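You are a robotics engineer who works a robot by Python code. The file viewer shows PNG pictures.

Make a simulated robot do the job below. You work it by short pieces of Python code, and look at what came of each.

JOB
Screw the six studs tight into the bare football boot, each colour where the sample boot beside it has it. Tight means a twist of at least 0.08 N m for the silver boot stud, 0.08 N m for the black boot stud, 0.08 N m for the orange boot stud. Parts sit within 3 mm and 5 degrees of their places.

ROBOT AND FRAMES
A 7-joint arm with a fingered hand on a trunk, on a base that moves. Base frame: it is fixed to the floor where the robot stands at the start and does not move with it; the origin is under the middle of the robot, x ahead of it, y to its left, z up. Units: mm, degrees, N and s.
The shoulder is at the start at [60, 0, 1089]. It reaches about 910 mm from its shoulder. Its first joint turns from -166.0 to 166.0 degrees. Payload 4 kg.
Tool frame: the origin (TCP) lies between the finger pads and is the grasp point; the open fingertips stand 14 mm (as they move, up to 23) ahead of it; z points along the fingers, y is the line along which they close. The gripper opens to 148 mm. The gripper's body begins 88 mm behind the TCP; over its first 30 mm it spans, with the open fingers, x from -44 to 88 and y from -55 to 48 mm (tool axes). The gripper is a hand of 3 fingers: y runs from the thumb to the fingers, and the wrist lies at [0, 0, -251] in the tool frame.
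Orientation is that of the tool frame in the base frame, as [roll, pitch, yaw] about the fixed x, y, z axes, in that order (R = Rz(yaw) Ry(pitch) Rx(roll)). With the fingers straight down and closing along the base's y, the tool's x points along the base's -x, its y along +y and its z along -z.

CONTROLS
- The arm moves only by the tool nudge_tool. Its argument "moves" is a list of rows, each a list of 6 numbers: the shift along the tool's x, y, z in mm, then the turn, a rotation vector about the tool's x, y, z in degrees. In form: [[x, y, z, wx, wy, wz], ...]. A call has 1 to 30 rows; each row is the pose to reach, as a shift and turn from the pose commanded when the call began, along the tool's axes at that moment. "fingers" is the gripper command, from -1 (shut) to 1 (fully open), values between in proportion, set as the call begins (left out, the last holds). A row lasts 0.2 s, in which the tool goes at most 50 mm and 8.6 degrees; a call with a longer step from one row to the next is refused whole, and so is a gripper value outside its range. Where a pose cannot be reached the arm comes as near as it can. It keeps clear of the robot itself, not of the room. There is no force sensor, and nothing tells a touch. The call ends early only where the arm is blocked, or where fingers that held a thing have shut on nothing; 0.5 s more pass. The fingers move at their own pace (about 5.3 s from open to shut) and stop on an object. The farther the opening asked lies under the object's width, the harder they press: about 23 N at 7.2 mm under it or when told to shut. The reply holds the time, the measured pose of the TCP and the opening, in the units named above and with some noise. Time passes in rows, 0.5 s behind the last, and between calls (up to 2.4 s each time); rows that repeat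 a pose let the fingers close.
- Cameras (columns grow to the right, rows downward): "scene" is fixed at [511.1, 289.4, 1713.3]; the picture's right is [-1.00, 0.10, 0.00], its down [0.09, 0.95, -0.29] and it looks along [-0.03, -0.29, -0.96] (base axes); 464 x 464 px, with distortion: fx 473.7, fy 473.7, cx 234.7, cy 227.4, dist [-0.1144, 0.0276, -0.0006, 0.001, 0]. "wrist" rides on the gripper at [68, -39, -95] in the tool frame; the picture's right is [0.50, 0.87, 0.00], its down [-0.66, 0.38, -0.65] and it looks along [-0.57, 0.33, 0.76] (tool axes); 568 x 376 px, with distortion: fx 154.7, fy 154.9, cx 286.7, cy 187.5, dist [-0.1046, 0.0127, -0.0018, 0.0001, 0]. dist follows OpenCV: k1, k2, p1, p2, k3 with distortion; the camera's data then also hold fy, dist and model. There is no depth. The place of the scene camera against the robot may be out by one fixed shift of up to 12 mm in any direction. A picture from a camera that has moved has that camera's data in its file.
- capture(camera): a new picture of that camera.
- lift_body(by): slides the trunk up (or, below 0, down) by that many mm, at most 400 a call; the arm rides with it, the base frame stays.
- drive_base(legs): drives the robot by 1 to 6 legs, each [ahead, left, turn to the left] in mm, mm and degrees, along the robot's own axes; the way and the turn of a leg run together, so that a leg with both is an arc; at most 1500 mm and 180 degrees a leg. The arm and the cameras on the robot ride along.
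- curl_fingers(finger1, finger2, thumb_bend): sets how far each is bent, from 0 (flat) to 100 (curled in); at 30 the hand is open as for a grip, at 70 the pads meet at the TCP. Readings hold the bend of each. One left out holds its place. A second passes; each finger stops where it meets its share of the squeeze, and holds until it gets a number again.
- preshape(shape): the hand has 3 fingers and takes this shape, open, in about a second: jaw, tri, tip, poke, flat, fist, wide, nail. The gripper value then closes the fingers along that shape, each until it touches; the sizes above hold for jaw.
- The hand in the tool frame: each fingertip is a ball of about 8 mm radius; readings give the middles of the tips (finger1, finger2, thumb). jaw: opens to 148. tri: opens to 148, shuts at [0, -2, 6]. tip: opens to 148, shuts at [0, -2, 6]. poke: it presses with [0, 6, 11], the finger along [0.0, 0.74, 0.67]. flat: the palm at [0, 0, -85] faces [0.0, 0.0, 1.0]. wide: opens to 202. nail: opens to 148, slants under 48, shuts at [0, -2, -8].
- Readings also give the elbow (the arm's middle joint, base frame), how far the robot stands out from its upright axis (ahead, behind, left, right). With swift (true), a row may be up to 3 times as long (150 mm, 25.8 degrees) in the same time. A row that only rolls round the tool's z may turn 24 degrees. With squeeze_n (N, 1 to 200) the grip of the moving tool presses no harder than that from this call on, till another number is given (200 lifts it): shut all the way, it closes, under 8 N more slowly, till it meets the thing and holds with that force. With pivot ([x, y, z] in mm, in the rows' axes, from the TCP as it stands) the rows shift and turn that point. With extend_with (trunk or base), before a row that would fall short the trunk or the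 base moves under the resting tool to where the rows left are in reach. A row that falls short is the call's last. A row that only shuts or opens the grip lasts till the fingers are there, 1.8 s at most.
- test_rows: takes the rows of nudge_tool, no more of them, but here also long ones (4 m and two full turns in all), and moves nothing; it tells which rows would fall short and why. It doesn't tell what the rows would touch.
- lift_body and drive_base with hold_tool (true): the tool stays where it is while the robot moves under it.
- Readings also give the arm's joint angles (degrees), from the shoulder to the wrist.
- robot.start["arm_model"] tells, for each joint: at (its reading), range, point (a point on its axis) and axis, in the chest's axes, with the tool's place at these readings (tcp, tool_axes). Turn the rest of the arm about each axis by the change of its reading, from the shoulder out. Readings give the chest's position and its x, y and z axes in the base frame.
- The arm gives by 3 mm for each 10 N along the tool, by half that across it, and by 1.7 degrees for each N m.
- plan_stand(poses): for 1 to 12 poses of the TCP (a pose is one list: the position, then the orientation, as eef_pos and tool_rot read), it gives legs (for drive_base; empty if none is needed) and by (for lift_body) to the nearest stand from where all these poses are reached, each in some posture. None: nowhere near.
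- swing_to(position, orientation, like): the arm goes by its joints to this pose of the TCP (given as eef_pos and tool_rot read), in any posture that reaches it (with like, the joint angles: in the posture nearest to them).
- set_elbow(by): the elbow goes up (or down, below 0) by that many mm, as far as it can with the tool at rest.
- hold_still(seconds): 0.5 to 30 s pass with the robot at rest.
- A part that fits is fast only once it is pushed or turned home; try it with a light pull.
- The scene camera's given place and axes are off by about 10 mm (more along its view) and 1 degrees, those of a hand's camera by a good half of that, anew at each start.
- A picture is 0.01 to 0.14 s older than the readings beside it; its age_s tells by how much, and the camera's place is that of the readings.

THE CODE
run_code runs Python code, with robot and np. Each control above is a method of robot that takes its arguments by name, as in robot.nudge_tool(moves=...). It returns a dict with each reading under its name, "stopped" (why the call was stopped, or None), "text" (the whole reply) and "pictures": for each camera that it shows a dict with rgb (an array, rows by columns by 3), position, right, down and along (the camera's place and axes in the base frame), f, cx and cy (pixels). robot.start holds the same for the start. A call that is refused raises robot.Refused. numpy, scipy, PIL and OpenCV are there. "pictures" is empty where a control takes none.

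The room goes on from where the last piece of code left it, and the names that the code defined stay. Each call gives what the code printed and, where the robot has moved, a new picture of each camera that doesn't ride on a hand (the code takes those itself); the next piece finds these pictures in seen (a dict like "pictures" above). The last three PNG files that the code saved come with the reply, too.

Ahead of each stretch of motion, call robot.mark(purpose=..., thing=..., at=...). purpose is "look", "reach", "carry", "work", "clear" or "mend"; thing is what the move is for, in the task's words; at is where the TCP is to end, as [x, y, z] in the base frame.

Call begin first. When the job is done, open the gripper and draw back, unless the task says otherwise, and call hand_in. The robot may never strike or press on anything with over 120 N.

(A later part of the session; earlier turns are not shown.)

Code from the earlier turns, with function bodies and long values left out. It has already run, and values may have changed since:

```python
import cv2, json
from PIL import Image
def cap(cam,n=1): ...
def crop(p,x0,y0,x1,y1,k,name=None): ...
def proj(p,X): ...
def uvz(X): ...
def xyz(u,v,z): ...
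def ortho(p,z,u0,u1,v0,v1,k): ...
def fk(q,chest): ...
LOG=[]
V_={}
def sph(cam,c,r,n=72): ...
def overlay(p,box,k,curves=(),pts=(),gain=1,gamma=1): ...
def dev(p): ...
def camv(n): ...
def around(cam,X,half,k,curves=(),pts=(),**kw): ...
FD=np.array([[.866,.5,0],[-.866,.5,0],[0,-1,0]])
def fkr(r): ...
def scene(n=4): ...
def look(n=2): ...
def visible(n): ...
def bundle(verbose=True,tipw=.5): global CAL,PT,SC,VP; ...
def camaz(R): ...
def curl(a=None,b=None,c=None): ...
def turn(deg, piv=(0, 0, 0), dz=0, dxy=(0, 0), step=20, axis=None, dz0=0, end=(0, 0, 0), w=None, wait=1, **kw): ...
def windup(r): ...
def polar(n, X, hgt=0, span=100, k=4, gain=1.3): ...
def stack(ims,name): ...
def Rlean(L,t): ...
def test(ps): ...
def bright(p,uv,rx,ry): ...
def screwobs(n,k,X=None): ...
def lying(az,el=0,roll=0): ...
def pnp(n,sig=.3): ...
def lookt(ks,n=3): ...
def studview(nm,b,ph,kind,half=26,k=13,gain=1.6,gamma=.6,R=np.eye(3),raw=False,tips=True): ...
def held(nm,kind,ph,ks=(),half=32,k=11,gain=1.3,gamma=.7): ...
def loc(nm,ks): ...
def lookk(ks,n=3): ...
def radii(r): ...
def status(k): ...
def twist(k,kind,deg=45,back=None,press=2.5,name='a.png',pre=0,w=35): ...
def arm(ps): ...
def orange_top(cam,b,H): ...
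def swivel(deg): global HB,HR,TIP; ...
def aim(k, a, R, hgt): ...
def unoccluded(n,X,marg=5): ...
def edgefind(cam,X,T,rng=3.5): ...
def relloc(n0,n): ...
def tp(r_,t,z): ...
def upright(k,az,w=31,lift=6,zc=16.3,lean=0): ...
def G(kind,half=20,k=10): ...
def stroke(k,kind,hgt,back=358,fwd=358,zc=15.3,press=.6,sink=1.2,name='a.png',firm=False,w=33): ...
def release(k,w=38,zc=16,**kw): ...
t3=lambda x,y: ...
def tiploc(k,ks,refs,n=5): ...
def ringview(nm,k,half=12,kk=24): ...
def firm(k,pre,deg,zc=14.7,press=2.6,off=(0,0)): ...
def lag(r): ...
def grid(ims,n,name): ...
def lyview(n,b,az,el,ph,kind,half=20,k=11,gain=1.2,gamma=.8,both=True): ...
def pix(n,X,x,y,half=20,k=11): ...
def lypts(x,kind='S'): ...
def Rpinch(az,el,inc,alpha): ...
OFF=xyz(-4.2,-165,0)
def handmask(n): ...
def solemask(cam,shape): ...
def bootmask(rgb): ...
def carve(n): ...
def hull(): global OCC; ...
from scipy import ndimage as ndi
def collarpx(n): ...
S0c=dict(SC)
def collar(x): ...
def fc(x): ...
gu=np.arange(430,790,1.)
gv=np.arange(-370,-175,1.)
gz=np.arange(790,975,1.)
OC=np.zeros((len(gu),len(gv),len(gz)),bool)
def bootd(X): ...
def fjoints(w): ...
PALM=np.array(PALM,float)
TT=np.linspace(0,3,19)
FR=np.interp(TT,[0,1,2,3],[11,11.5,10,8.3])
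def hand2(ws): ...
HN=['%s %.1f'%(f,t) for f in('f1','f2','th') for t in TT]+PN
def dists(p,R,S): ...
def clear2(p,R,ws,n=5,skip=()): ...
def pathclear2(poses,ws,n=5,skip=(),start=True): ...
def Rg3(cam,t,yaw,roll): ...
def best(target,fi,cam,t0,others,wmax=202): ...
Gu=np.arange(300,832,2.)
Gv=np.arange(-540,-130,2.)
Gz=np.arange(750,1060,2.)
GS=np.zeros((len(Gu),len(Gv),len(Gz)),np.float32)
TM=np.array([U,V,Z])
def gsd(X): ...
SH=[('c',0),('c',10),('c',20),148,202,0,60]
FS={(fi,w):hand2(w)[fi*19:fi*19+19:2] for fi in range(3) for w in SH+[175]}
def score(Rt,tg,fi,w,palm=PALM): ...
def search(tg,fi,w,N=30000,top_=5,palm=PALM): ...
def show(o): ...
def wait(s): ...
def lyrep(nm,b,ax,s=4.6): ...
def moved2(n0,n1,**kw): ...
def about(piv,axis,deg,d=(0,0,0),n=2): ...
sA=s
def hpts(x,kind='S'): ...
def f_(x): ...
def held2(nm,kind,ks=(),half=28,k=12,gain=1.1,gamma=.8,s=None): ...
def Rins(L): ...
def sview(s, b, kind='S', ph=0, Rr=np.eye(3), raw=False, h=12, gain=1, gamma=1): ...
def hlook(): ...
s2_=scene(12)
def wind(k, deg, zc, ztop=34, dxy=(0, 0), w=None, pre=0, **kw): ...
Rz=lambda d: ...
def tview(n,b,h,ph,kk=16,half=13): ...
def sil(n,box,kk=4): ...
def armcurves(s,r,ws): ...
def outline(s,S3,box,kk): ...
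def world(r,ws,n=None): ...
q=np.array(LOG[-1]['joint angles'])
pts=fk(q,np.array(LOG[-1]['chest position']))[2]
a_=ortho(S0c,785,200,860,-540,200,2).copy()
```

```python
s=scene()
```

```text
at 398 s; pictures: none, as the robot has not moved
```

```python
s=scene(6)
crop(s,0,0,464,464,3,'a.png')
p=cap('wrist',3);crop(p,0,0,568,376,2,'b.png')
print([ (n,uvz(camv(n)['position']).round().tolist()) for n in V_ ])
print(proj(s,xyz(593,-449.5,788)), uvz(s['position']))
```

```text
[('w0', [132.0, -289.0, 1194.0]), ('w1', [222.0, -298.0, 1193.0]), ('w2', [323.0, -380.0, 1057.0]), ('w3', [355.0, -399.0, 955.0]), ('w3a', [356.0, -399.0, 955.0]), ('w4', [365.0, -368.0, 914.0]), ('w5', [369.0, -367.0, 888.0]), ('w6', [369.0, -367.0, 888.0]), ('w7', [440.0, -336.0, 1064.0]), ('w8', [331.0, -216.0, 915.0]), ('w9', [327.0, -220.0, 889.0]), ('w10', [328.0, -220.0, 888.0]), ('w11', [324.0, -219.0, 890.0]), ('w12', [325.0, -219.0, 890.0]), ('w13', [465.0, -344.0, 1056.0]), ('w14', [465.0, -348.0, 1040.0]), ('w15', [463.0, -348.0, 1040.0]), ('w16', [463.0, -348.0, 1037.0]), ('w17', [462.0, -348.0, 1037.0]), ('w18', [455.0, -237.0, 1036.0]), ('w19', [586.0, -255.0, 1036.0]), ('w20', [487.0, -364.0, 1036.0]), ('w21', [487.0, -363.0, 1039.0]), ('w22', [486.0, -363.0, 1036.0]), ('w23', [485.0, -364.0, 1036.0]), ('w24', [484.0, -364.0, 1037.0]), ('w25', [521.0, -213.0, 1039.0]), ('w26', [465.0, -345.0, 1039.0]), ('w27', [465.0, -346.0, 1040.0]), ('w28', [465.0, -346.0, 1040.0]), ('w29', [465.0, -346.0, 1040.0]), ('w30', [528.0, -214.0, 1041.0]), ('w31', [481.0, -359.0, 1040.0]), ('w32', [468.0, -348.0, 1039.0]), ('w33', [469.0, -349.0, 1039.0]), ('w34', [478.0, -355.0, 1038.0]), ('w35', [475.0, -355.0, 1039.0]), ('w36', [478.0, -355.0, 1042.0]), ('w37', [579.0, -249.0, 1038.0]), ('w38',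 [540.0, -216.0, 1038.0]), ('w39', [540.0, -216.0, 1038.0]), ('w40', [566.0, -232.0, 1037.0]), ('w41', [591.0, -293.0, 1038.0]), ('w42', [562.0, -348.0, 1041.0]), ('w43', [544.0, -220.0, 1038.0]), ('w44', [556.0, -227.0, 1037.0]), ('w45', [556.0, -227.0, 1036.0]), ('w46', [557.0, -226.0, 1041.0]), ('w47', [558.0, -226.0, 1038.0]), ('w48', [574.0, -240.0, 1037.0]), ('w49', [584.0, -258.0, 1037.0]), ('w50', [591.0, -278.0, 1037.0]), ('w51', [544.0, -219.0, 1038.0]), ('w52', [526.0, -214.0, 1039.0]), ('w53', [489.0, -150.0, 911.0]), ('w54', [489.0, -165.0, 887.0]), ('w55', [489.0, -166.0, 887.0]), ('w56', [580.0, -247.0, 1047.0]), ('w57', [575.0, -248.0, 1039.0]), ('w58', [575.0, -248.0, 1033.0]), ('w59', [575.0, -248.0, 1033.0]), ('w60', [603.0, -367.0, 1039.0]), ('w61', [604.0, -366.0, 1039.0]), ('w62', [617.0, -372.0, 1038.0]), ('w63', [617.0, -372.0, 1038.0]), ('w64', [617.0, -371.0, 1037.0]), ('w65', [620.0, -372.0, 1038.0]), ('w66', [711.0, -321.0, 1041.0]), ('w67', [618.0, -371.0, 1038.0]), ('w68', [717.0, -299.0, 1038.0]), ('w69', [659.0, -226.0, 1039.0]), ('w70', [659.0, -226.0, 1040.0]), ('w71', [658.0, -226.0, 1038.0]), ('w72', [401.0, -330.0, 911.0]), ('w73', [418.0, -331.0, 889.0]), ('w74', [419.0, -331.0, 889.0]), ('w75', [653.0, -360.0, 1051.0]), ('w76', [658.0, -366.0, 1045.0]), ('w77', [659.0, -365.0, 1043.0]), ('w78', [660.0, -366.0, 1040.0]), ('w79', [660.0, -366.0, 1040.0]), ('w80', [679.0, -371.0, 1038.0]), ('w81', [684.0, -371.0, 1037.0]), ('w82', [681.0, -372.0, 1038.0]), ('w83', [683.0, -373.0, 1037.0]), ('w84', [636.0, -346.0, 1037.0]), ('w85', [769.0, -284.0, 1039.0]), ('w86', [631.0, -257.0, 1037.0]), ('w87', [734.0, -232.0, 1038.0]), ('w88', [696.0, -220.0, 1038.0]), ('w89', [697.0, -221.0, 1039.0]), ('w90', [697.0, -221.0, 1039.0]), ('w91', [697.0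, -221.0, 1038.0]), ('w92', [755.0, -251.0, 1042.0]), ('w93', [756.0, -252.0, 1040.0]), ('w94', [359.0, -459.0, 908.0]), ('w95', [360.0, -459.0, 908.0]), ('w96', [374.0, -485.0, 884.0]), ('w97', [373.0, -486.0, 884.0]), ('w98', [373.0, -487.0, 883.0]), ('w99', [374.0, -487.0, 883.0]), ('w100', [583.0, -311.0, 1037.0]), ('w101', [584.0, -312.0, 1037.0]), ('w102', [583.0, -313.0, 1034.0]), ('w103', [585.0, -314.0, 1032.0]), ('w104', [586.0, -313.0, 1031.0]), ('w105', [585.0, -313.0, 1030.0]), ('w106', [585.0, -312.0, 1030.0]), ('w107', [701.0, -294.0, 1040.0]), ('w108', [637.0, -321.0, 1040.0]), ('w109', [642.0, -322.0, 1037.0]), ('w110', [641.0, -323.0, 1037.0]), ('w111', [642.0, -323.0, 1036.0]), ('w112', [640.0, -321.0, 1037.0]), ('w113', [644.0, -321.0, 1040.0]), ('w114', [628.0, -171.0, 1039.0]), ('w115', [715.0, -226.0, 1038.0]), ('w116', [712.0, -281.0, 1038.0]), ('w117', [697.0, -194.0, 1038.0]), ('w118', [713.0, -278.0, 1037.0]), ('w119', [712.0, -277.0, 1041.0]), ('w120', [712.0, -277.0, 1041.0]), ('w121', [404.0, -155.0, 891.0]), ('w122', [404.0, -155.0, 891.0]), ('w123', [404.0, -155.0, 891.0]), ('w124', [405.0, -182.0, 873.0]), ('w125', [407.0, -183.0, 872.0]), ('w126', [412.0, -185.0, 876.0]), ('w127', [411.0, -185.0, 875.0]), ('w128', [411.0, -185.0, 875.0]), ('w129', [406.0, -159.0, 887.0]), ('w130', [406.0, -159.0, 887.0]), ('w131', [572.0, -133.0, 958.0]), ('w132', [572.0, -133.0, 958.0]), ('w133', [574.0, -132.0, 952.0]), ('w134', [572.0, -133.0, 952.0]), ('w135', [572.0, -131.0, 949.0]), ('w136', [571.0, -132.0, 950.0]), ('w137', [571.0, -133.0, 949.0]), ('w138', [570.0, -196.0, 1057.0]), ('w139', [485.0, -320.0, 1037.0]), ('w140', [487.0, -322.0, 1038.0]), ('w141', [484.0, -319.0, 1039.0]), ('w142', [471.0, -314.0, 1039.0]), ('w143', [480.0, -318.0, 1039.0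]), ('w144', [577.0, -201.0, 1039.0]), ('w145', [574.0, -202.0, 1039.0]), ('w146', [584.0, -269.0, 1036.0]), ('w147', [586.0, -278.0, 1057.0]), ('w148', [552.0, -187.0, 1038.0]), ('w149', [479.0, -316.0, 1044.0]), ('w150', [492.0, -324.0, 1045.0]), ('w151', [554.0, -316.0, 1039.0]), ('w152', [483.0, -319.0, 1041.0]), ('w153', [479.0, -319.0, 1039.0])]
[[110.21 241.37]] [ 581.91  -83.01 1712.19]
at 398 s; pictures: a.png, b.png
```

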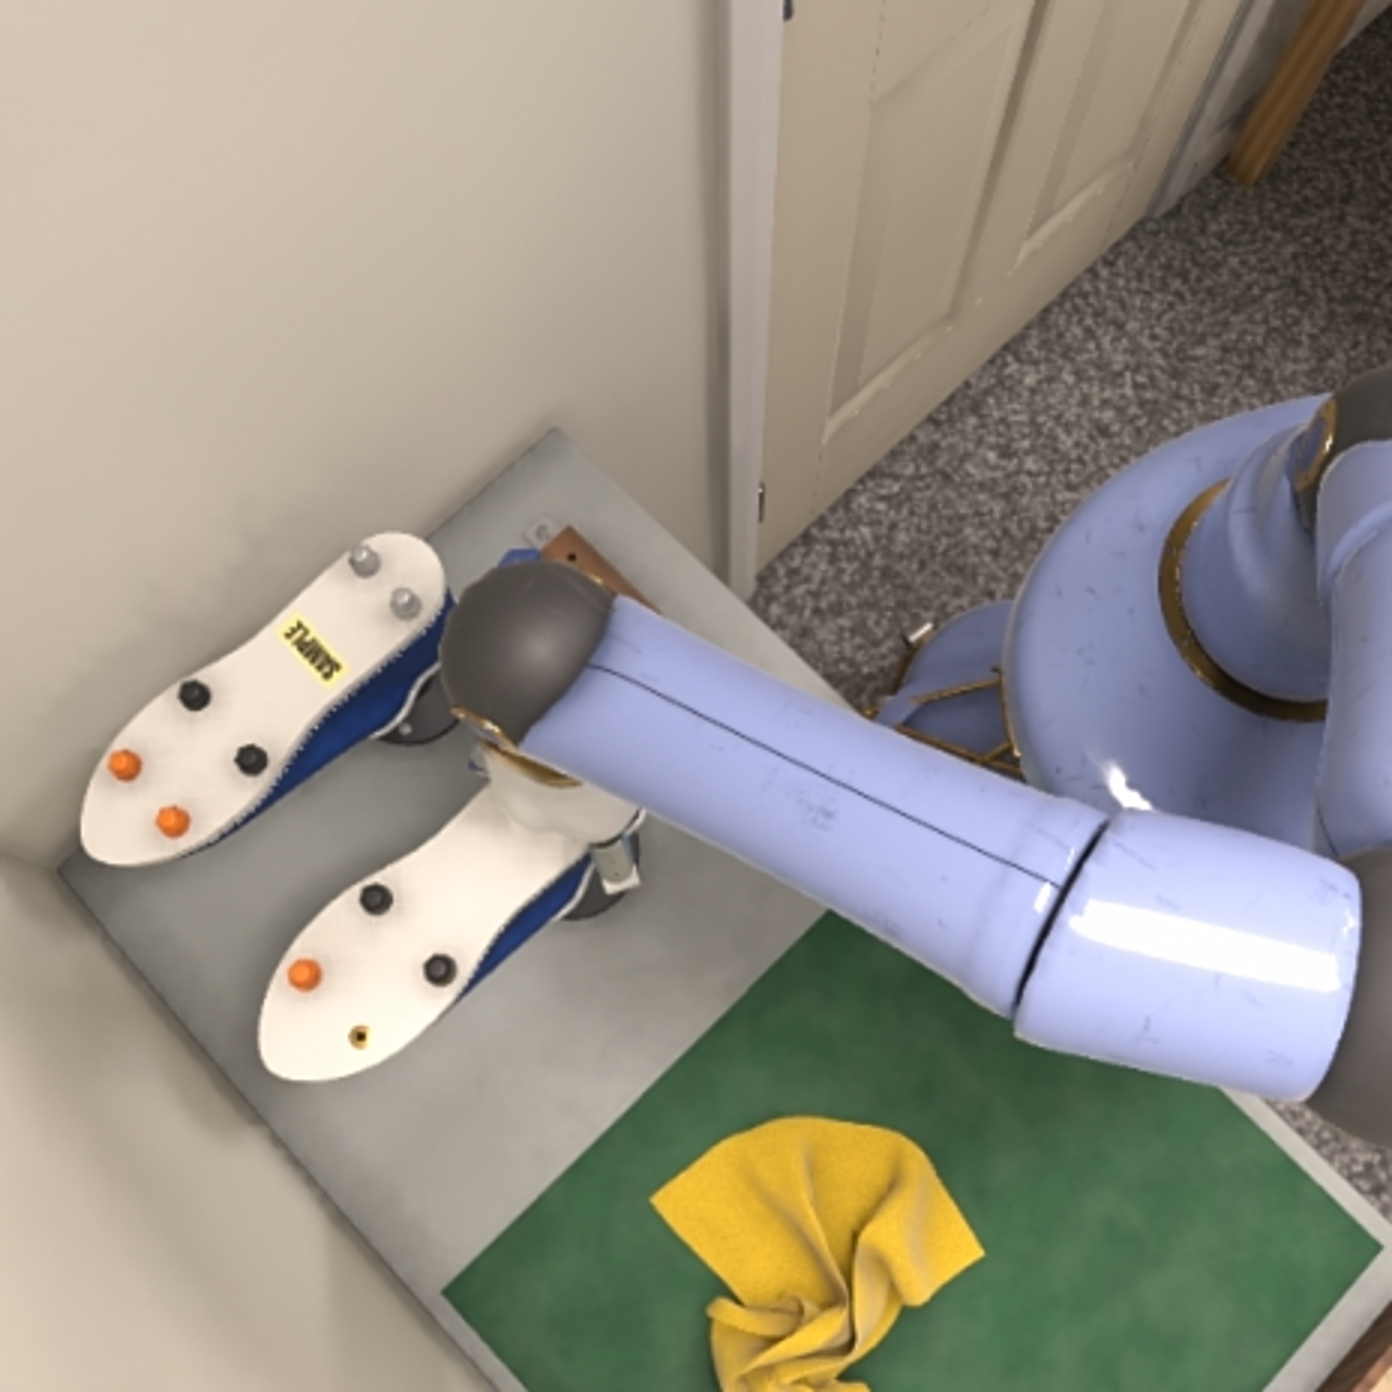

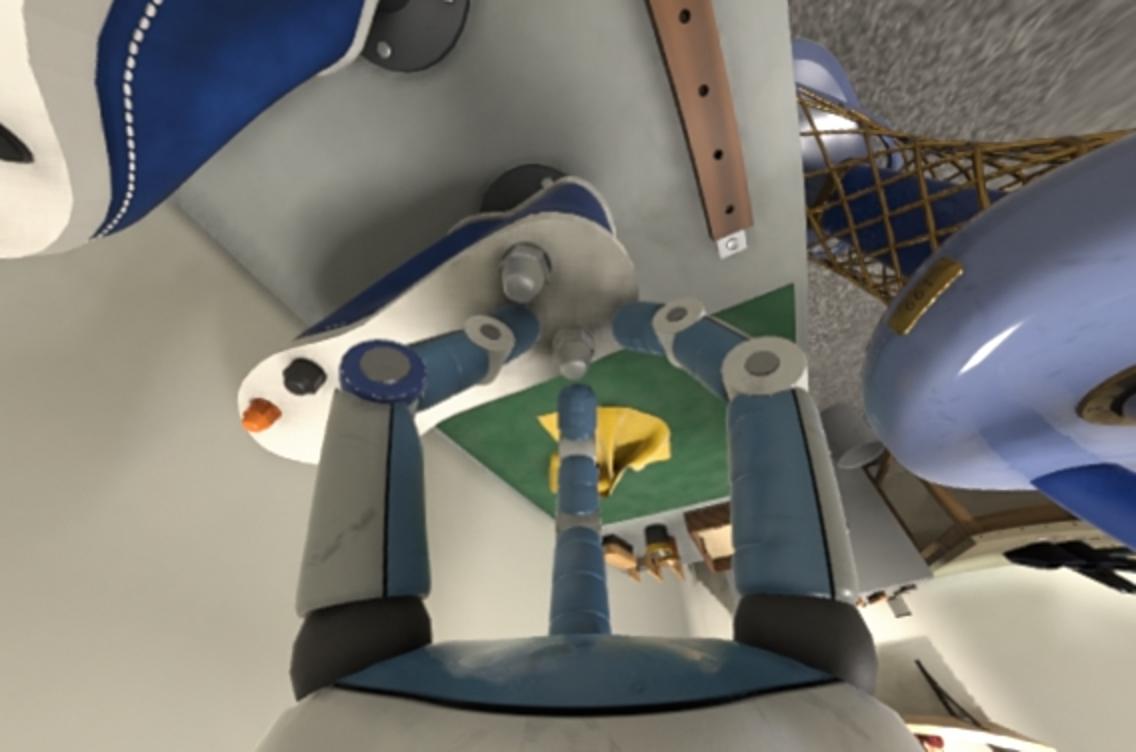

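```python
O2=xyz(593,-449.5,788)
ims=[]
for n in ['w0','w1','w2','w3','w4','w8','w53','w54','w72','w73','w94','w96','w121','w124','w127','w129']:
    cam=camv(n);c=proj(cam,O2)[0]
    print(n,c.round())
    if 30<c[0]<538 and 30<c[1]<346:
        im=np.array(around(cam,O2,30,5,gain=1.3,gamma=.7));cv2.putText(im,n,(5,20),0,.6,(255,255,0),2);ims.append(Image.fromarray(im))
grid(ims,4,'a.png')
crop(robot.start['pictures']['scene'],0,0,464,464,3,'b.png')
crop(V_['w124'],0,0,568,376,2,'c.png')
```

```text
w0 [264. 210.]
w1 [260. 194.]
w2 [229. 191.]
w3 [214. 214.]
w4 [255. 244.]
w8 [359. 261.]
w53 [203.  89.]
w54 [207.  95.]
w72 [ 352. -249.]
w73 [ 414. -747.]
w94 [242. 167.]
w96 [231. 177.]
w121 [226. 142.]
w124 [222. 151.]
w127 [217. 151.]
w129 [219. 146.]
at 398 s; pictures: a.png, b.png, c.png
```

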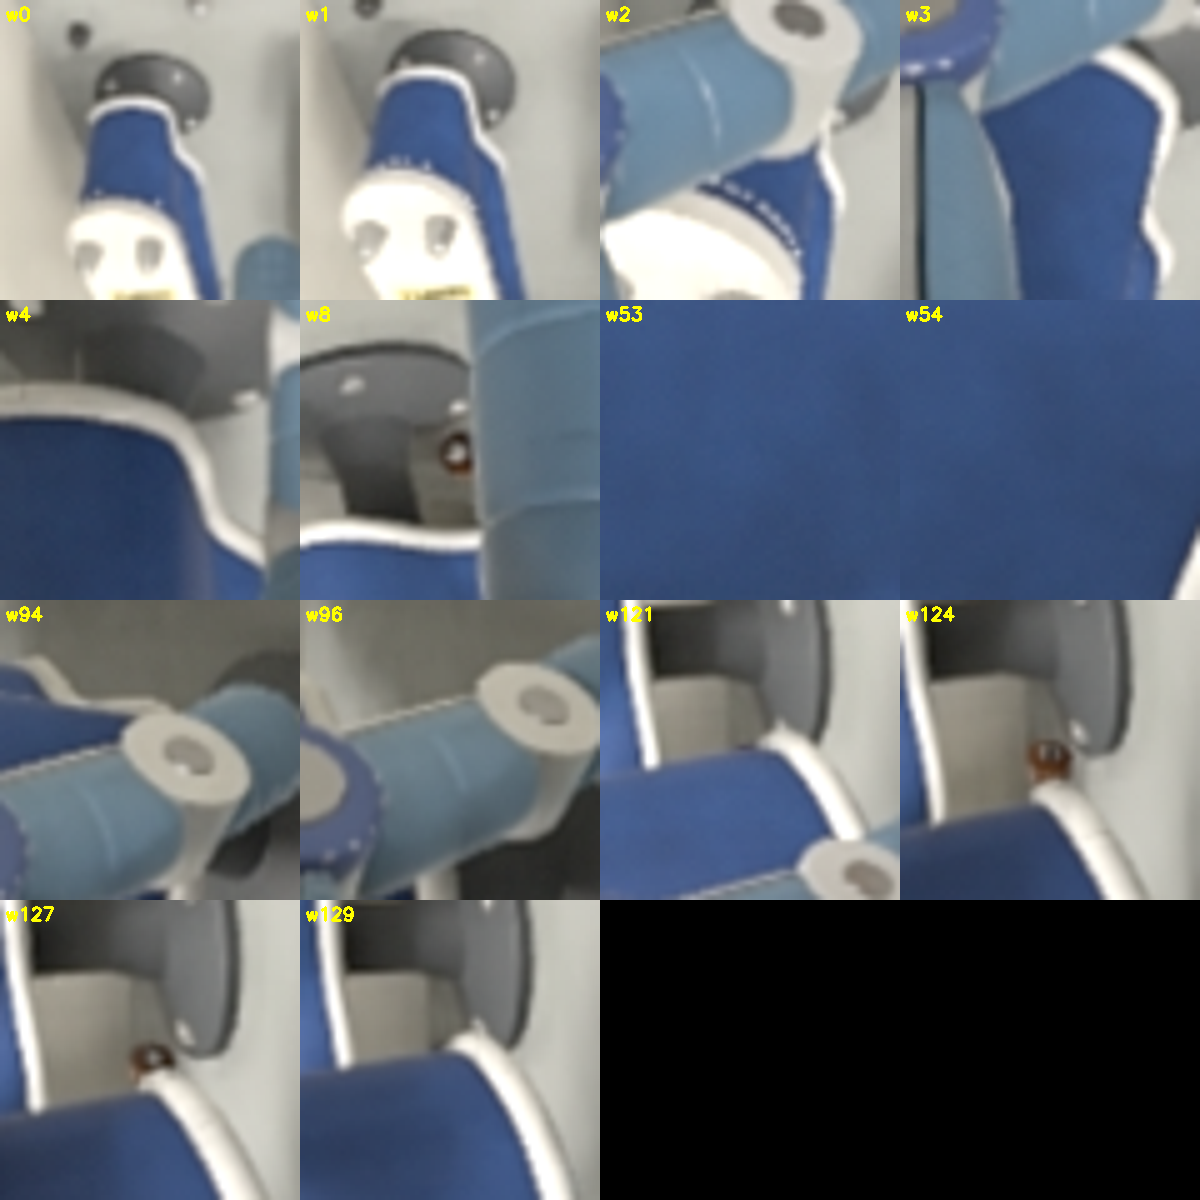

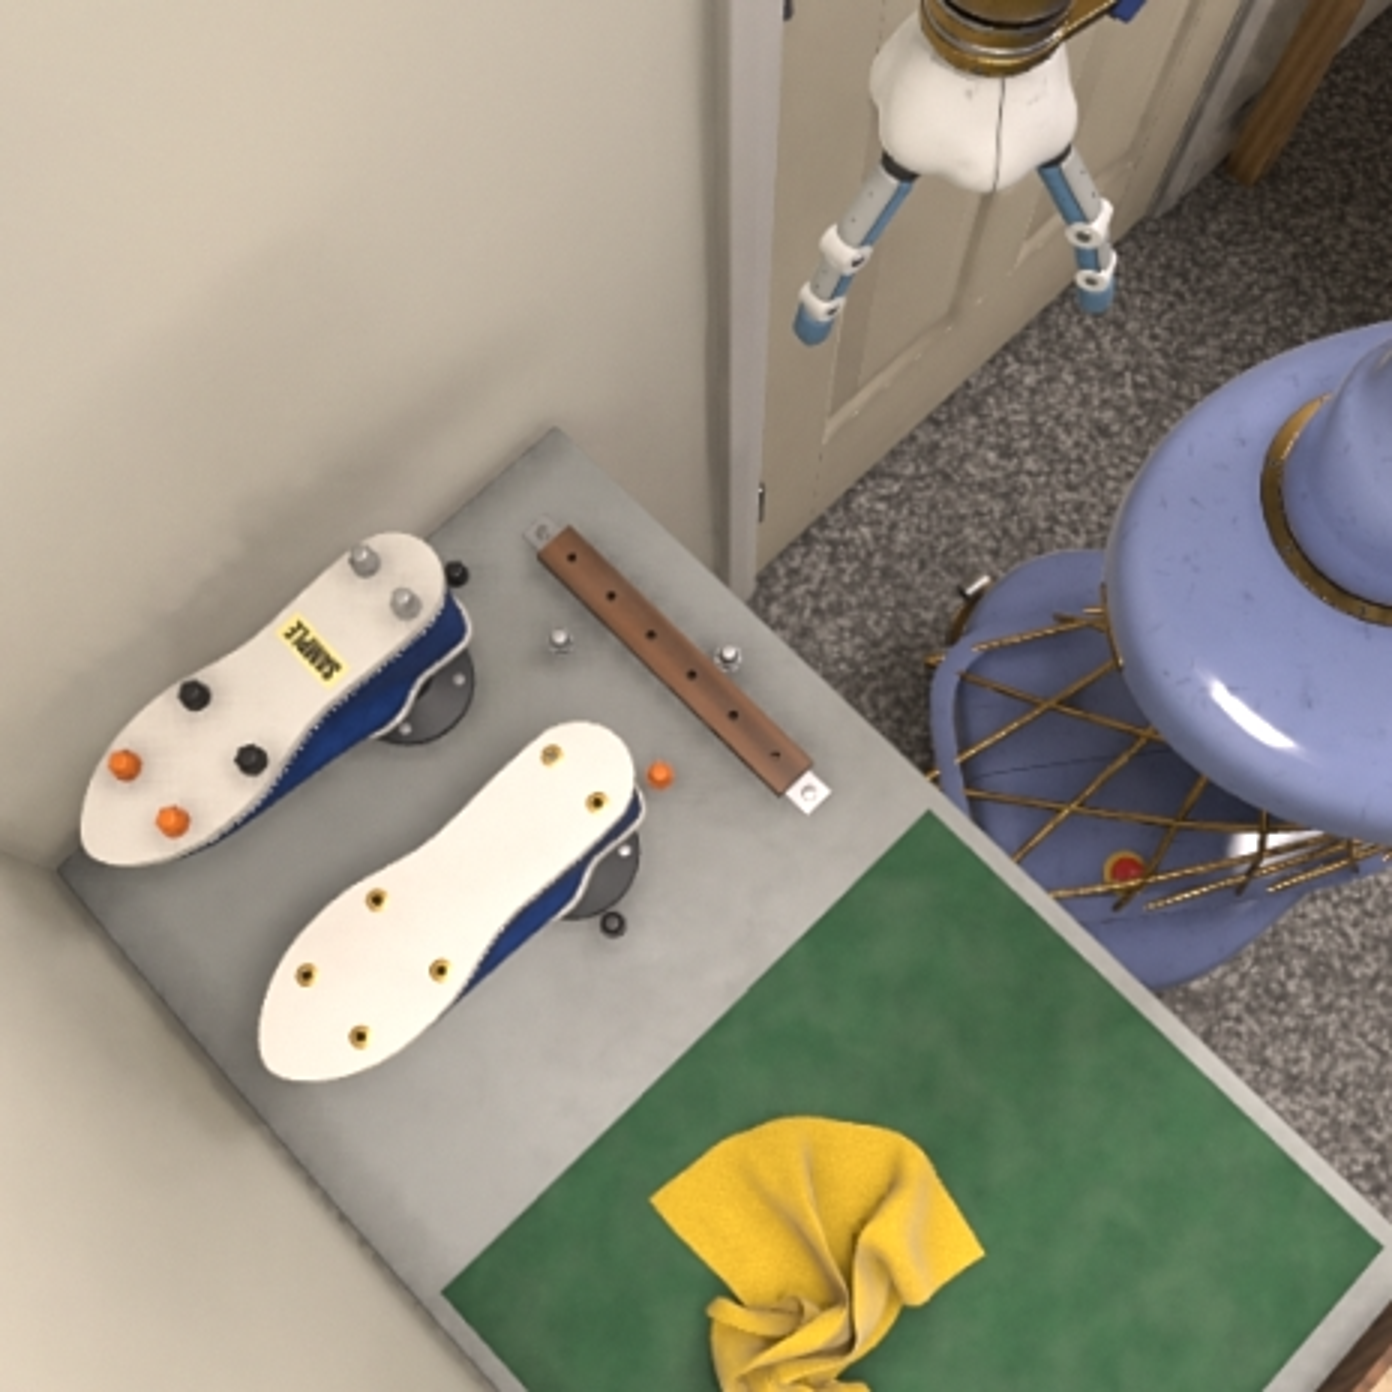

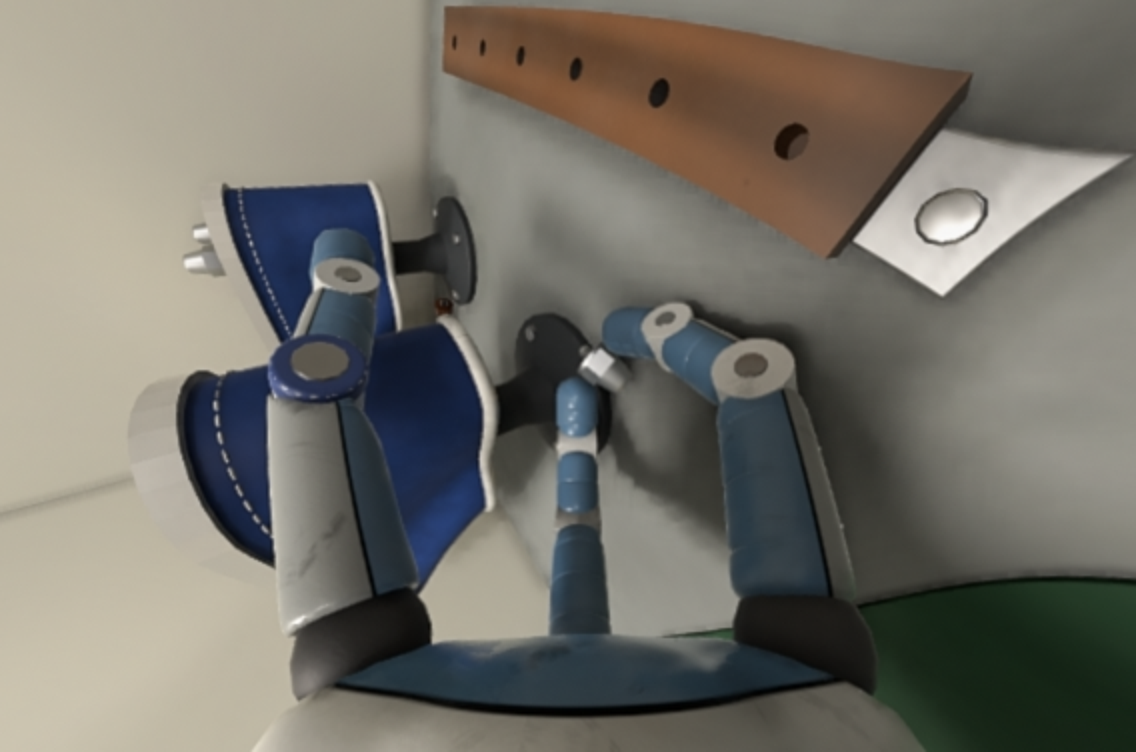

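```python
import matplotlib
print(LOG[-1].keys());print(LOG[-1]['text'])
print(Gu[[0,-1]],Gv[[0,-1]],Gz[[0,-1]],GS.shape)
```

```text
Traceback (most recent call last):
  File "code209", line 1, in <module>
    import matplotlib
ModuleNotFoundError: No module named 'matplotlib'
at 398 s; pictures: none, as the robot has not moved
```

```python
print(LOG[-1].keys());print(LOG[-1]['text'])
print(Gu[[0,-1]],Gv[[0,-1]],Gz[[0,-1]],GS.shape)
def envd(X):
    S=np.c_[X,np.zeros(len(X))];D=dists(np.zeros(3),TM.T,S);return np.min(list(D.values()),0)
def xsec(u,k=1.6,S3=None):
    vs=np.arange(-220,-520,-1/k);zs=np.arange(960,775,-1/k);zz,vv=np.meshgrid(zs,vs,indexing='ij');X=np.c_[np.full(zz.size,u),vv.ravel(),zz.ravel()]
    im=np.full(zz.shape+(3,),255,np.uint8);im[(envd(X)<0).reshape(zz.shape)]=(60,60,160)
    if S3 is not None:
        for t in S3:
            if abs(t[0]-u)<t[3]:cv2.circle(im,(int((-220-t[1])*k),int((960-t[2])*k)),int(k*np.sqrt(t[3]**2-(t[0]-u)**2)),(255,0,0),1)
    for v in range(-500,-220,50):cv2.line(im,(int((-220-v)*k),0),(int((-220-v)*k),999),(200,200,200),1)
    for z in range(800,960,50):cv2.line(im,(0,int((960-z)*k)),(999,int((960-z)*k)),(200,200,200),1)
    cv2.circle(im,(int(230*k),int(172*k)),int(8*k),(255,128,0),1);cv2.putText(im,str(u),(5,20),0,.6,(255,0,0),2);return Image.fromarray(im)
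grid([xsec(u) for u in (485,500,520,540,560,580,595,610,630,650,680,710)],3,'a.png')
```

```text
dict_keys(['stopped', 'text', 'time_s', 'eef_pos', 'tool_rot', 'grip_width', 'shape', 'bend', 'fingertips', 'joint angles', 'elbow', "joints allow a turn about the tool's z of", 'trunk travel left (down, up)', 'robot x, y, heading', 'stands out', 'chest position', 'chest axes', 'cmd'])
time_s: 398.4
eef_pos: [558.7, 122.3, 947.7]
tool_rot: [179.8, -0.1, -109.3]
grip_width: 32.9
shape: jaw
bend: [61.0, 61.0, 61.0]
fingertips: [[20.8, 12.8, 6.0], [-21.8, 13.2, 6.9], [0.2, -23.5, 5.7]]
joint angles: [-64.7, 57.4, -83.4, 109.1, 60.4, 74.6, 161.1]
elbow: [291.7, 291.6, 1265.0]
joints allow a turn about the tool's z of: [20.0, -360.0]
trunk travel left (down, up): [-525.0, 65.0]
robot x, y, heading: [76.1, 51.0, 0.1]
stands out: [549.0, 334.0, 326.0, 286.0]
chest position: [75.6, 48.9, 1088.4]
chest axes: [[1.0, 0.0017, -0.0001], [-0.0017, 1.0, -0.0001], [0.0001, 0.0001, 1.0]]
[300. 830.] [-540. -132.] [ 750. 1058.] (266, 205, 155)
at 398 s; pictures: a.png
```

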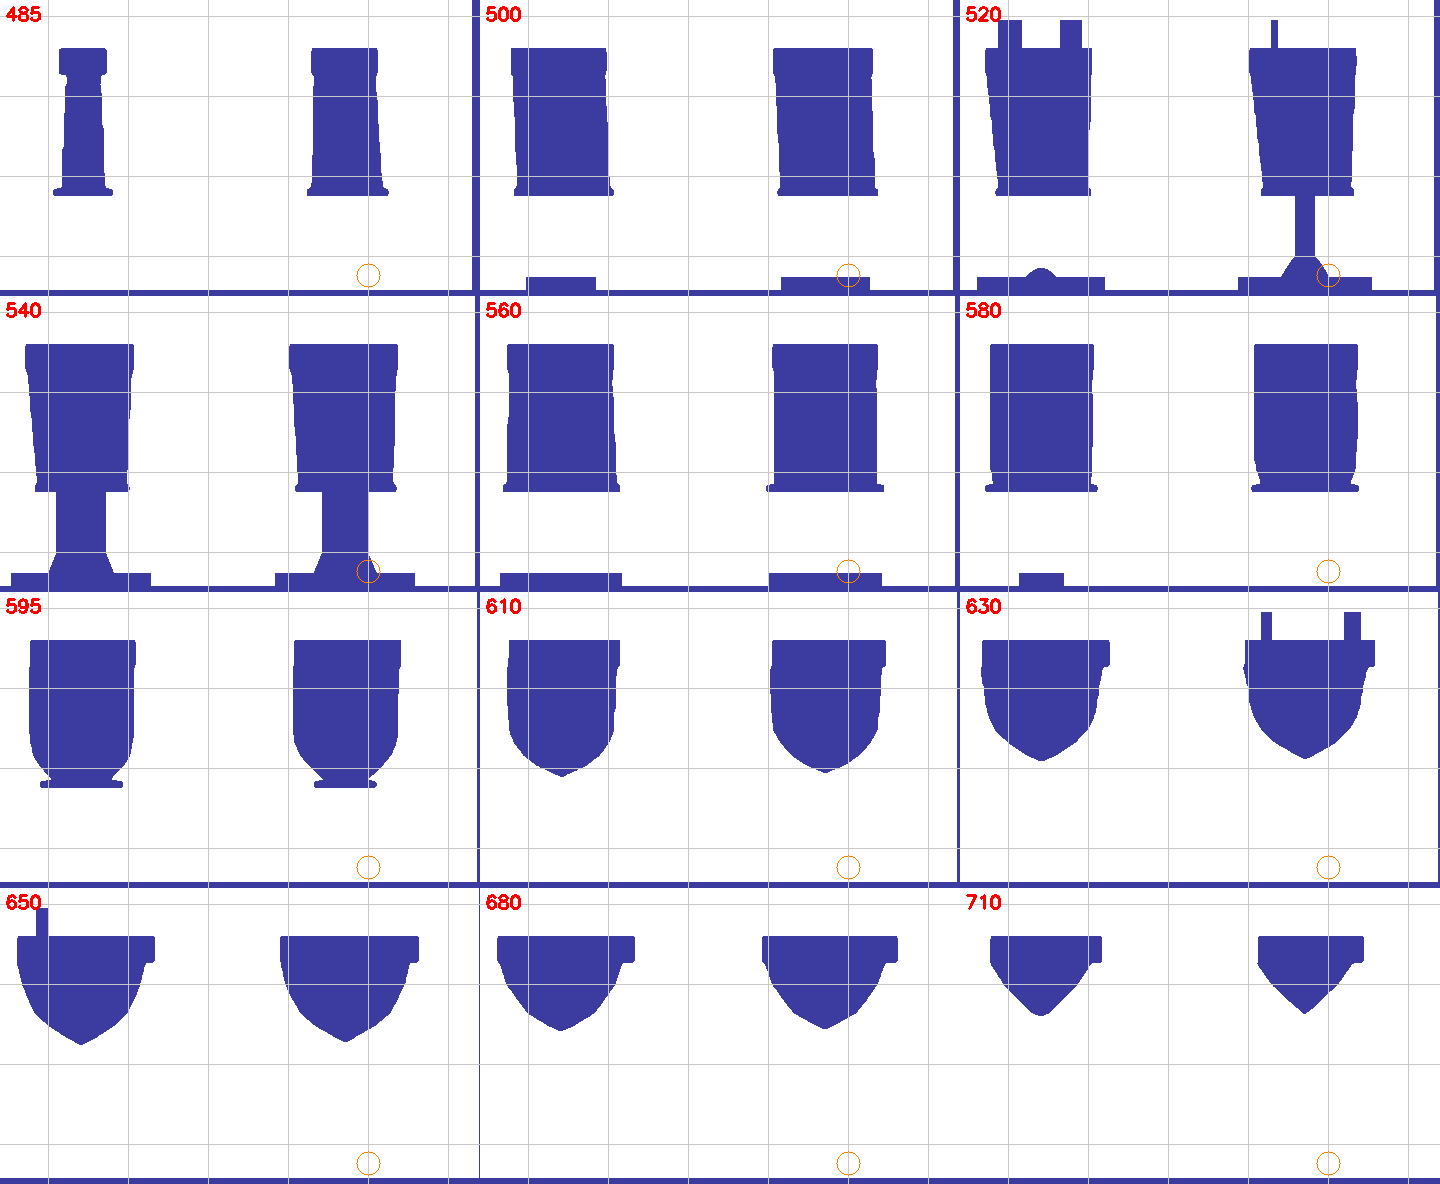

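```python
PALM0=PALM.copy()
P2=PALM[:-3].copy();m=(P2[:,2]<=-150)&(P2[:,2]>=-200);rr=np.hypot(P2[m,0],P2[m,1]);P2[m,:2]*=(20.5/rr)[:,None]
PALM=np.vstack([P2,[[73,-42,-102,13],[76,-44,-110,13],[55,-32,-124,7]]])
print(list(FS.keys()))
import time
for tg in [(597,-446,803),(606,-461,797),(613,-462,790),(598,-466,790)]:
    t0=time.time();print('== target',tg);o=[]
    for fi in range(3):
        for w in (148,202): o+=search(tg,fi,w,N=30000,top_=6,palm=PALM)
    for x in sorted(o,key=lambda x:-x[0])[:9]:show(x)
    print(time.time()-t0)
```

```text
, (0, ('c', 20)), (0, 148), (0, 202), (0, 0), (0, 60), (0, 175), (1, ('c', 0)), (1, ('c', 10)), (1, ('c', 20)), (1, 148), (1, 202), (1, 0), (1, 60), (1, 175), (2, ('c', 0)), (2, ('c', 10)), (2, ('c', 20)), (2, 148), (2, 202), (2, 0), (2, 60), (2, 175)]
== target (597, -446, 803)
 11.6 f 1 [202, 148, 202] tilt 100 az 62 palm [ 685. -360.  857.] cam [ 726. -365.  929.] [(11.4, 'sample', 'f1 1.5'), (11.8, 'bare', 'palm z-180'), (12.0, 'table', 'palm z-251'), (17.1, 'sample stand', 'f2 3.0')]
  8.9 f 0 [202, 202, 202] tilt 106 az 66 palm [ 694. -370.  868.] cam [ 620. -333.  871.] [(7.9, 'sample', 'th 0.8'), (8.9, 'bare', 'cam'), (9.2, 'studs', 'th 1.7'), (9.6, 'table', 'palm z-251')]
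  8.4 f 0 [148, 202, 202] tilt 101 az 58 palm [ 690. -365.  855.] cam [ 620. -320.  849.] [(8.4, 'bare', 'cam'), (8.5, 'table', 'palm z-251'), (8.9, 'back wall', 'palm z-251'), (9.8, 'sample', 'f2 0.8')]
  7.0 f 1 [0, 202, ('c', 0)] tilt 93 az 99 palm [ 684. -341.  834.] cam [ 762. -326.  860.] [(7.0, 'bare', 'palm z-180'), (7.1, 'sample', 'f1 1.3'), (7.1, 'table', 'palm z-104'), (17.1, 'sample stand', 'f2 3.0')]
  7.0 f 0 [202, ('c', 0), 0] tilt 93 az 100 palm [ 683. -341.  834.] cam [ 620. -346.  888.] [(7.0, 'bare', 'palm z-165'), (7.0, 'table', 'palm z-104'), (7.1, 'sample', 'th 1.3'), (17.1, 'sample stand', 'f1 3.0')]
  6.9 f 2 [('c', 0), ('c', 0), 148] tilt 87 az 30 palm [ 649. -326.  834.] cam [ 679. -381.  889.] [(6.9, 'table', 'palm z-96'), (7.0, 'bare', 'palm z-104'), (7.5, 'back wall', 'palm z-251'), (9.7, 'sample', 'cam')]
  6.4 f 0 [148, ('c', 0), 0] tilt 45 az 7 palm [ 666. -355.  874.] cam [ 721. -395.  825.] [(6.4, 'bare', 'palm z-150'), (6.4, 'sample', 'palm z-104'), (6.7, 'back wall', 'palm z-251'), (7.0, 'table', 'th 3.0')]
  6.2 f 0 [202, ('c', 0), 0] tilt 43 az -13 palm [ 671. -353.  876.] cam [ 719. -398.  825.] [(6.1, 'bare', 'f2 2.2'), (6.2, 'table', 'th 3.0'), (6.6, 'sample', 'palm z-124'), (6.7, 'back wall', 'palm z-251')]
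  5.4 f 0 [148, ('c', 0), ('c', 0)] tilt 84 az 67 palm [ 711. -382.  831.] cam [ 658. -363.  893.] [(4.1, 'sample', 'th 0.8'), (5.4, 'table', 'palm z-96'), (6.3, 'back wall', 'palm z-251'), (16.8, 'side wall', 'th 3.0')]
7.826962232589722
== target (606, -461, 797)
  9.0 f 2 [202, ('c', 10), 148] tilt 93 az 38 palm [ 648. -340.  837.] cam [ 697. -396.  874.] [(9.0, 'sample', 'f1 2.3'), (9.1, 'bare', 'palm z-112'), (9.2, 'table', 'palm z-104'), (17.5, 'back wall', 'palm z-251')]
  7.2 f 0 [202, ('c', 0), ('c', 0)] tilt 87 az 87 palm [ 715. -381.  834.] cam [ 654. -379.  891.] [(5.7, 'sample', 'th 0.8'), (7.2, 'table', 'palm z-96'), (7.8, 'bare', 'palm z-225'), (14.0, 'side wall', 'th 3.0')]
  7.2 f 0 [202, ('c', 0), 0] tilt 48 az -1 palm [ 660. -355.  870.] cam [ 713. -383.  812.] [(7.2, 'bare', 'palm z-112'), (7.3, 'back wall', 'palm z-251'), (7.3, 'table', 'th 3.0'), (7.8, 'sample', 'palm z-112')]
  6.7 f 1 [202, 148, 202] tilt 101 az 61 palm [ 688. -371.  853.] cam [ 720. -370.  930.] [(6.0, 'sample', 'th 0.8'), (6.7, 'table', 'palm z-251'), (16.4, 'back wall', 'palm z-251'), (16.7, 'studs', 'f1 1.5')]
  6.5 f 0 [148, 202, 202] tilt 101 az 63 palm [ 685. -368.  853.] cam [ 611. -331.  838.] [(6.5, 'sample', 'th 2.2'), (6.5, 'table', 'palm z-251'), (16.4, 'bare', 'cam'), (17.5, 'studs', 'th 1.5')]
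  6.2 f 1 [('c', 0), 202, ('c', 0)] tilt 87 az 92 palm [ 707. -371.  833.] cam [ 787. -368.  856.] [(6.2, 'bare', 'palm z-200'), (6.2, 'sample', 'f1 1.0'), (6.3, 'back wall', 'cam'), (6.3, 'table', 'palm z-96')]
  5.7 f 2 [('c', 0), ('c', 0), 202] tilt 93 az 26 palm [ 642. -331.  833.] cam [ 675. -388.  884.] [(5.7, 'sample', 'cam'), (5.7, 'table', 'palm z-104'), (5.9, 'bare', 'palm z-96'), (10.9, 'back wall', 'palm z-251')]
  5.6 f 1 [('c', 0), 148, ('c', 0)] tilt 83 az 77 palm [ 706. -379.  832.] cam [ 784. -397.  855.] [(4.3, 'sample', 'f1 0.8'), (5.6, 'table', 'th 3.0'), (6.7, 'back wall', 'cam'), (7.2, 'bare', 'palm z-225')]
  5.6 f 0 [148, ('c', 0), ('c', 0)] tilt 83 az 77 palm [ 706. -379.  832.] cam [ 647. -370.  890.] [(4.2, 'sample', 'th 0.8'), (5.7, 'table', 'palm z-96'), (7.6, 'bare', 'palm z-225'), (15.3, 'side wall', 'th 3.0')]
8.138232707977295
== target (613, -462, 790)
  7.0 f 0 [202, ('c', 0), 0] tilt 50 az 3 palm [ 658. -354.  867.] cam [ 712. -374.  806.] [(2.7, 'table', 'f1 3.0'), (7.1, 'back wall', 'palm z-251'), (7.1, 'bare', 'palm z-112'), (7.1, 'sample', 'palm z-112')]
  4.5 f 1 [202, 202, 202] tilt 105 az 77 palm [ 680. -364.  864.] cam [ 717. -350.  937.] [(2.7, 'table', 'f2 3.0'), (3.8, 'sample', 'th 1.5'), (4.6, 'bare', 'palm z-180'), (8.1, 'studs', 'f1 1.7')]
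  4.4 f 0 [202, 0, ('c', 0)] tilt 86 az 85 palm [ 721. -387.  837.] cam [ 656. -383.  889.] [(2.7, 'table', 'f1 3.0'), (4.3, 'sample', 'cam'), (4.5, 'bare', 'palm z-225'), (7.6, 'side wall', 'th 3.0')]
  4.3 f 0 [148, ('c', 0), ('c', 0)] tilt 80 az 72 palm [ 717. -391.  836.] cam [ 654. -379.  890.] [(2.7, 'table', 'f1 3.0'), (3.7, 'sample', 'th 0.5'), (4.7, 'bare', 'palm z-225'), (4.8, 'side wall', 'th 3.0')]
  4.2 f 1 [('c', 0), 202, ('c', 0)] tilt 86 az 93 palm [ 710. -373.  835.] cam [ 788. -369.  865.] [(2.7, 'table', 'f2 3.0'), (4.6, 'bare', 'palm z-200'), (4.7, 'sample', 'f1 1.0'), (5.1, 'back wall', 'cam')]
  4.1 f 2 [('c', 10), ('c', 0), 202] tilt 85 az 30 palm [ 633. -330.  831.] cam [ 662. -385.  887.] [(2.7, 'table', 'th 3.0'), (4.2, 'sample', 'cam'), (4.3, 'bare', 'palm z-104'), (20.2, 'bare stand', 'f2 1.0')]
  4.1 f 1 [('c', 0), 148, ('c', 0)] tilt 82 az 77 palm [ 711. -382.  834.] cam [ 786. -402.  863.] [(2.7, 'table', 'f2 3.0'), (3.9, 'sample', 'f1 0.8'), (4.3, 'back wall', 'cam'), (4.3, 'bare', 'palm z-225')]
  3.9 f 0 [148, 202, 0] tilt 52 az 17 palm [ 663. -361.  862.] cam [ 720. -379.  803.] [(2.7, 'table', 'f1 3.0'), (4.1, 'bare', 'palm z-180'), (4.2, 'back wall', 'palm z-251'), (4.2, 'sample', 'palm z-104')]
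  3.9 f 2 [202, 0, 148] tilt 83 az 39 palm [ 643. -338.  832.] cam [ 681. -391.  884.] [(2.7, 'table', 'th 3.0'), (3.9, 'sample', 'cam'), (6.1, 'bare', 'palm z-200'), (18.2, 'sample stand', 'f2 2.7')]
7.501344680786133
== target (598, -466, 790)
  7.0 f 0 [202, ('c', 0), 0] tilt 53 az 5 palm [ 644. -356.  863.] cam [ 695. -375.  800.] [(2.7, 'table', 'f1 3.0'), (7.1, 'sample', 'palm z-104'), (7.5, 'bare', 'palm z-180'), (17.7, 'back wall', 'palm z-251')]
  4.1 f 0 [202, ('c', 0), ('c', 0)] tilt 86 az 89 palm [ 703. -383.  831.] cam [ 639. -383.  886.] [(2.7, 'table', 'f1 3.0'), (3.5, 'sample', 'th 0.8'), (4.1, 'bare', 'palm z-225'), (11.8, 'side wall', 'th 3.0')]
  4.1 f 1 [('c', 0), 202, ('c', 0)] tilt 86 az 88 palm [ 704. -385.  831.] cam [ 783. -387.  859.] [(2.7, 'table', 'f2 3.0'), (4.0, 'sample', 'f1 0.8'), (4.2, 'bare', 'palm z-225'), (9.5, 'back wall', 'cam')]
  3.7 f 1 [('c', 0), 148, ('c', 0)] tilt 82 az 73 palm [ 702. -392.  831.] cam [ 777. -416.  858.] [(2.7, 'table', 'f2 3.0'), (3.0, 'sample', 'f1 0.5'), (3.9, 'side wall', 'f1 3.0'), (5.9, 'bare', 'palm z-225')]
  3.7 f 0 [148, ('c', 0), ('c', 0)] tilt 82 az 73 palm [ 701. -391.  831.] cam [ 640. -378.  885.] [(2.7, 'table', 'f1 3.0'), (3.3, 'sample', 'th 0.5'), (4.6, 'side wall', 'th 3.0'), (5.1, 'bare', 'palm z-225')]
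  3.3 f 2 [202, ('c', 0), 202] tilt 93 az 31 palm [ 625. -335.  831.] cam [ 664. -392.  878.] [(2.7, 'table', 'th 3.0'), (3.3, 'bare', 'palm z-104'), (3.3, 'sample', 'cam'), (18.7, 'sample stand', 'th 3.0')]
  2.9 f 1 [202, 148, 202] tilt 100 az 54 palm [ 685. -382.  848.] cam [ 713. -382.  927.] [(2.7, 'table', 'f2 3.0'), (2.9, 'side wall', 'th 3.0'), (3.0, 'sample', 'th 0.7'), (6.2, 'back wall', 'palm z-251')]
  2.9 f 0 [148, 202, 202] tilt 101 az 54 palm [ 685. -382.  848.] cam [ 618. -337.  828.] [(2.7, 'table', 'f1 3.0'), (3.0, 'side wall', 'f2 3.0'), (3.1, 'sample', 'f2 0.7'), (6.2, 'back wall', 'palm z-251')]
  2.8 f 2 [202, ('c', 0), 148] tilt 90 az 36 palm [ 643. -346.  830.] cam [ 687. -404.  872.] [(2.6, 'sample', 'f1 2.8'), (2.7, 'table', 'th 3.0'), (16.3, 'bare', 'palm z-112'), (17.4, 'sample stand', 'f2 3.0')]
6.559474945068359
at 398 s; pictures: none, as the robot has not moved
```

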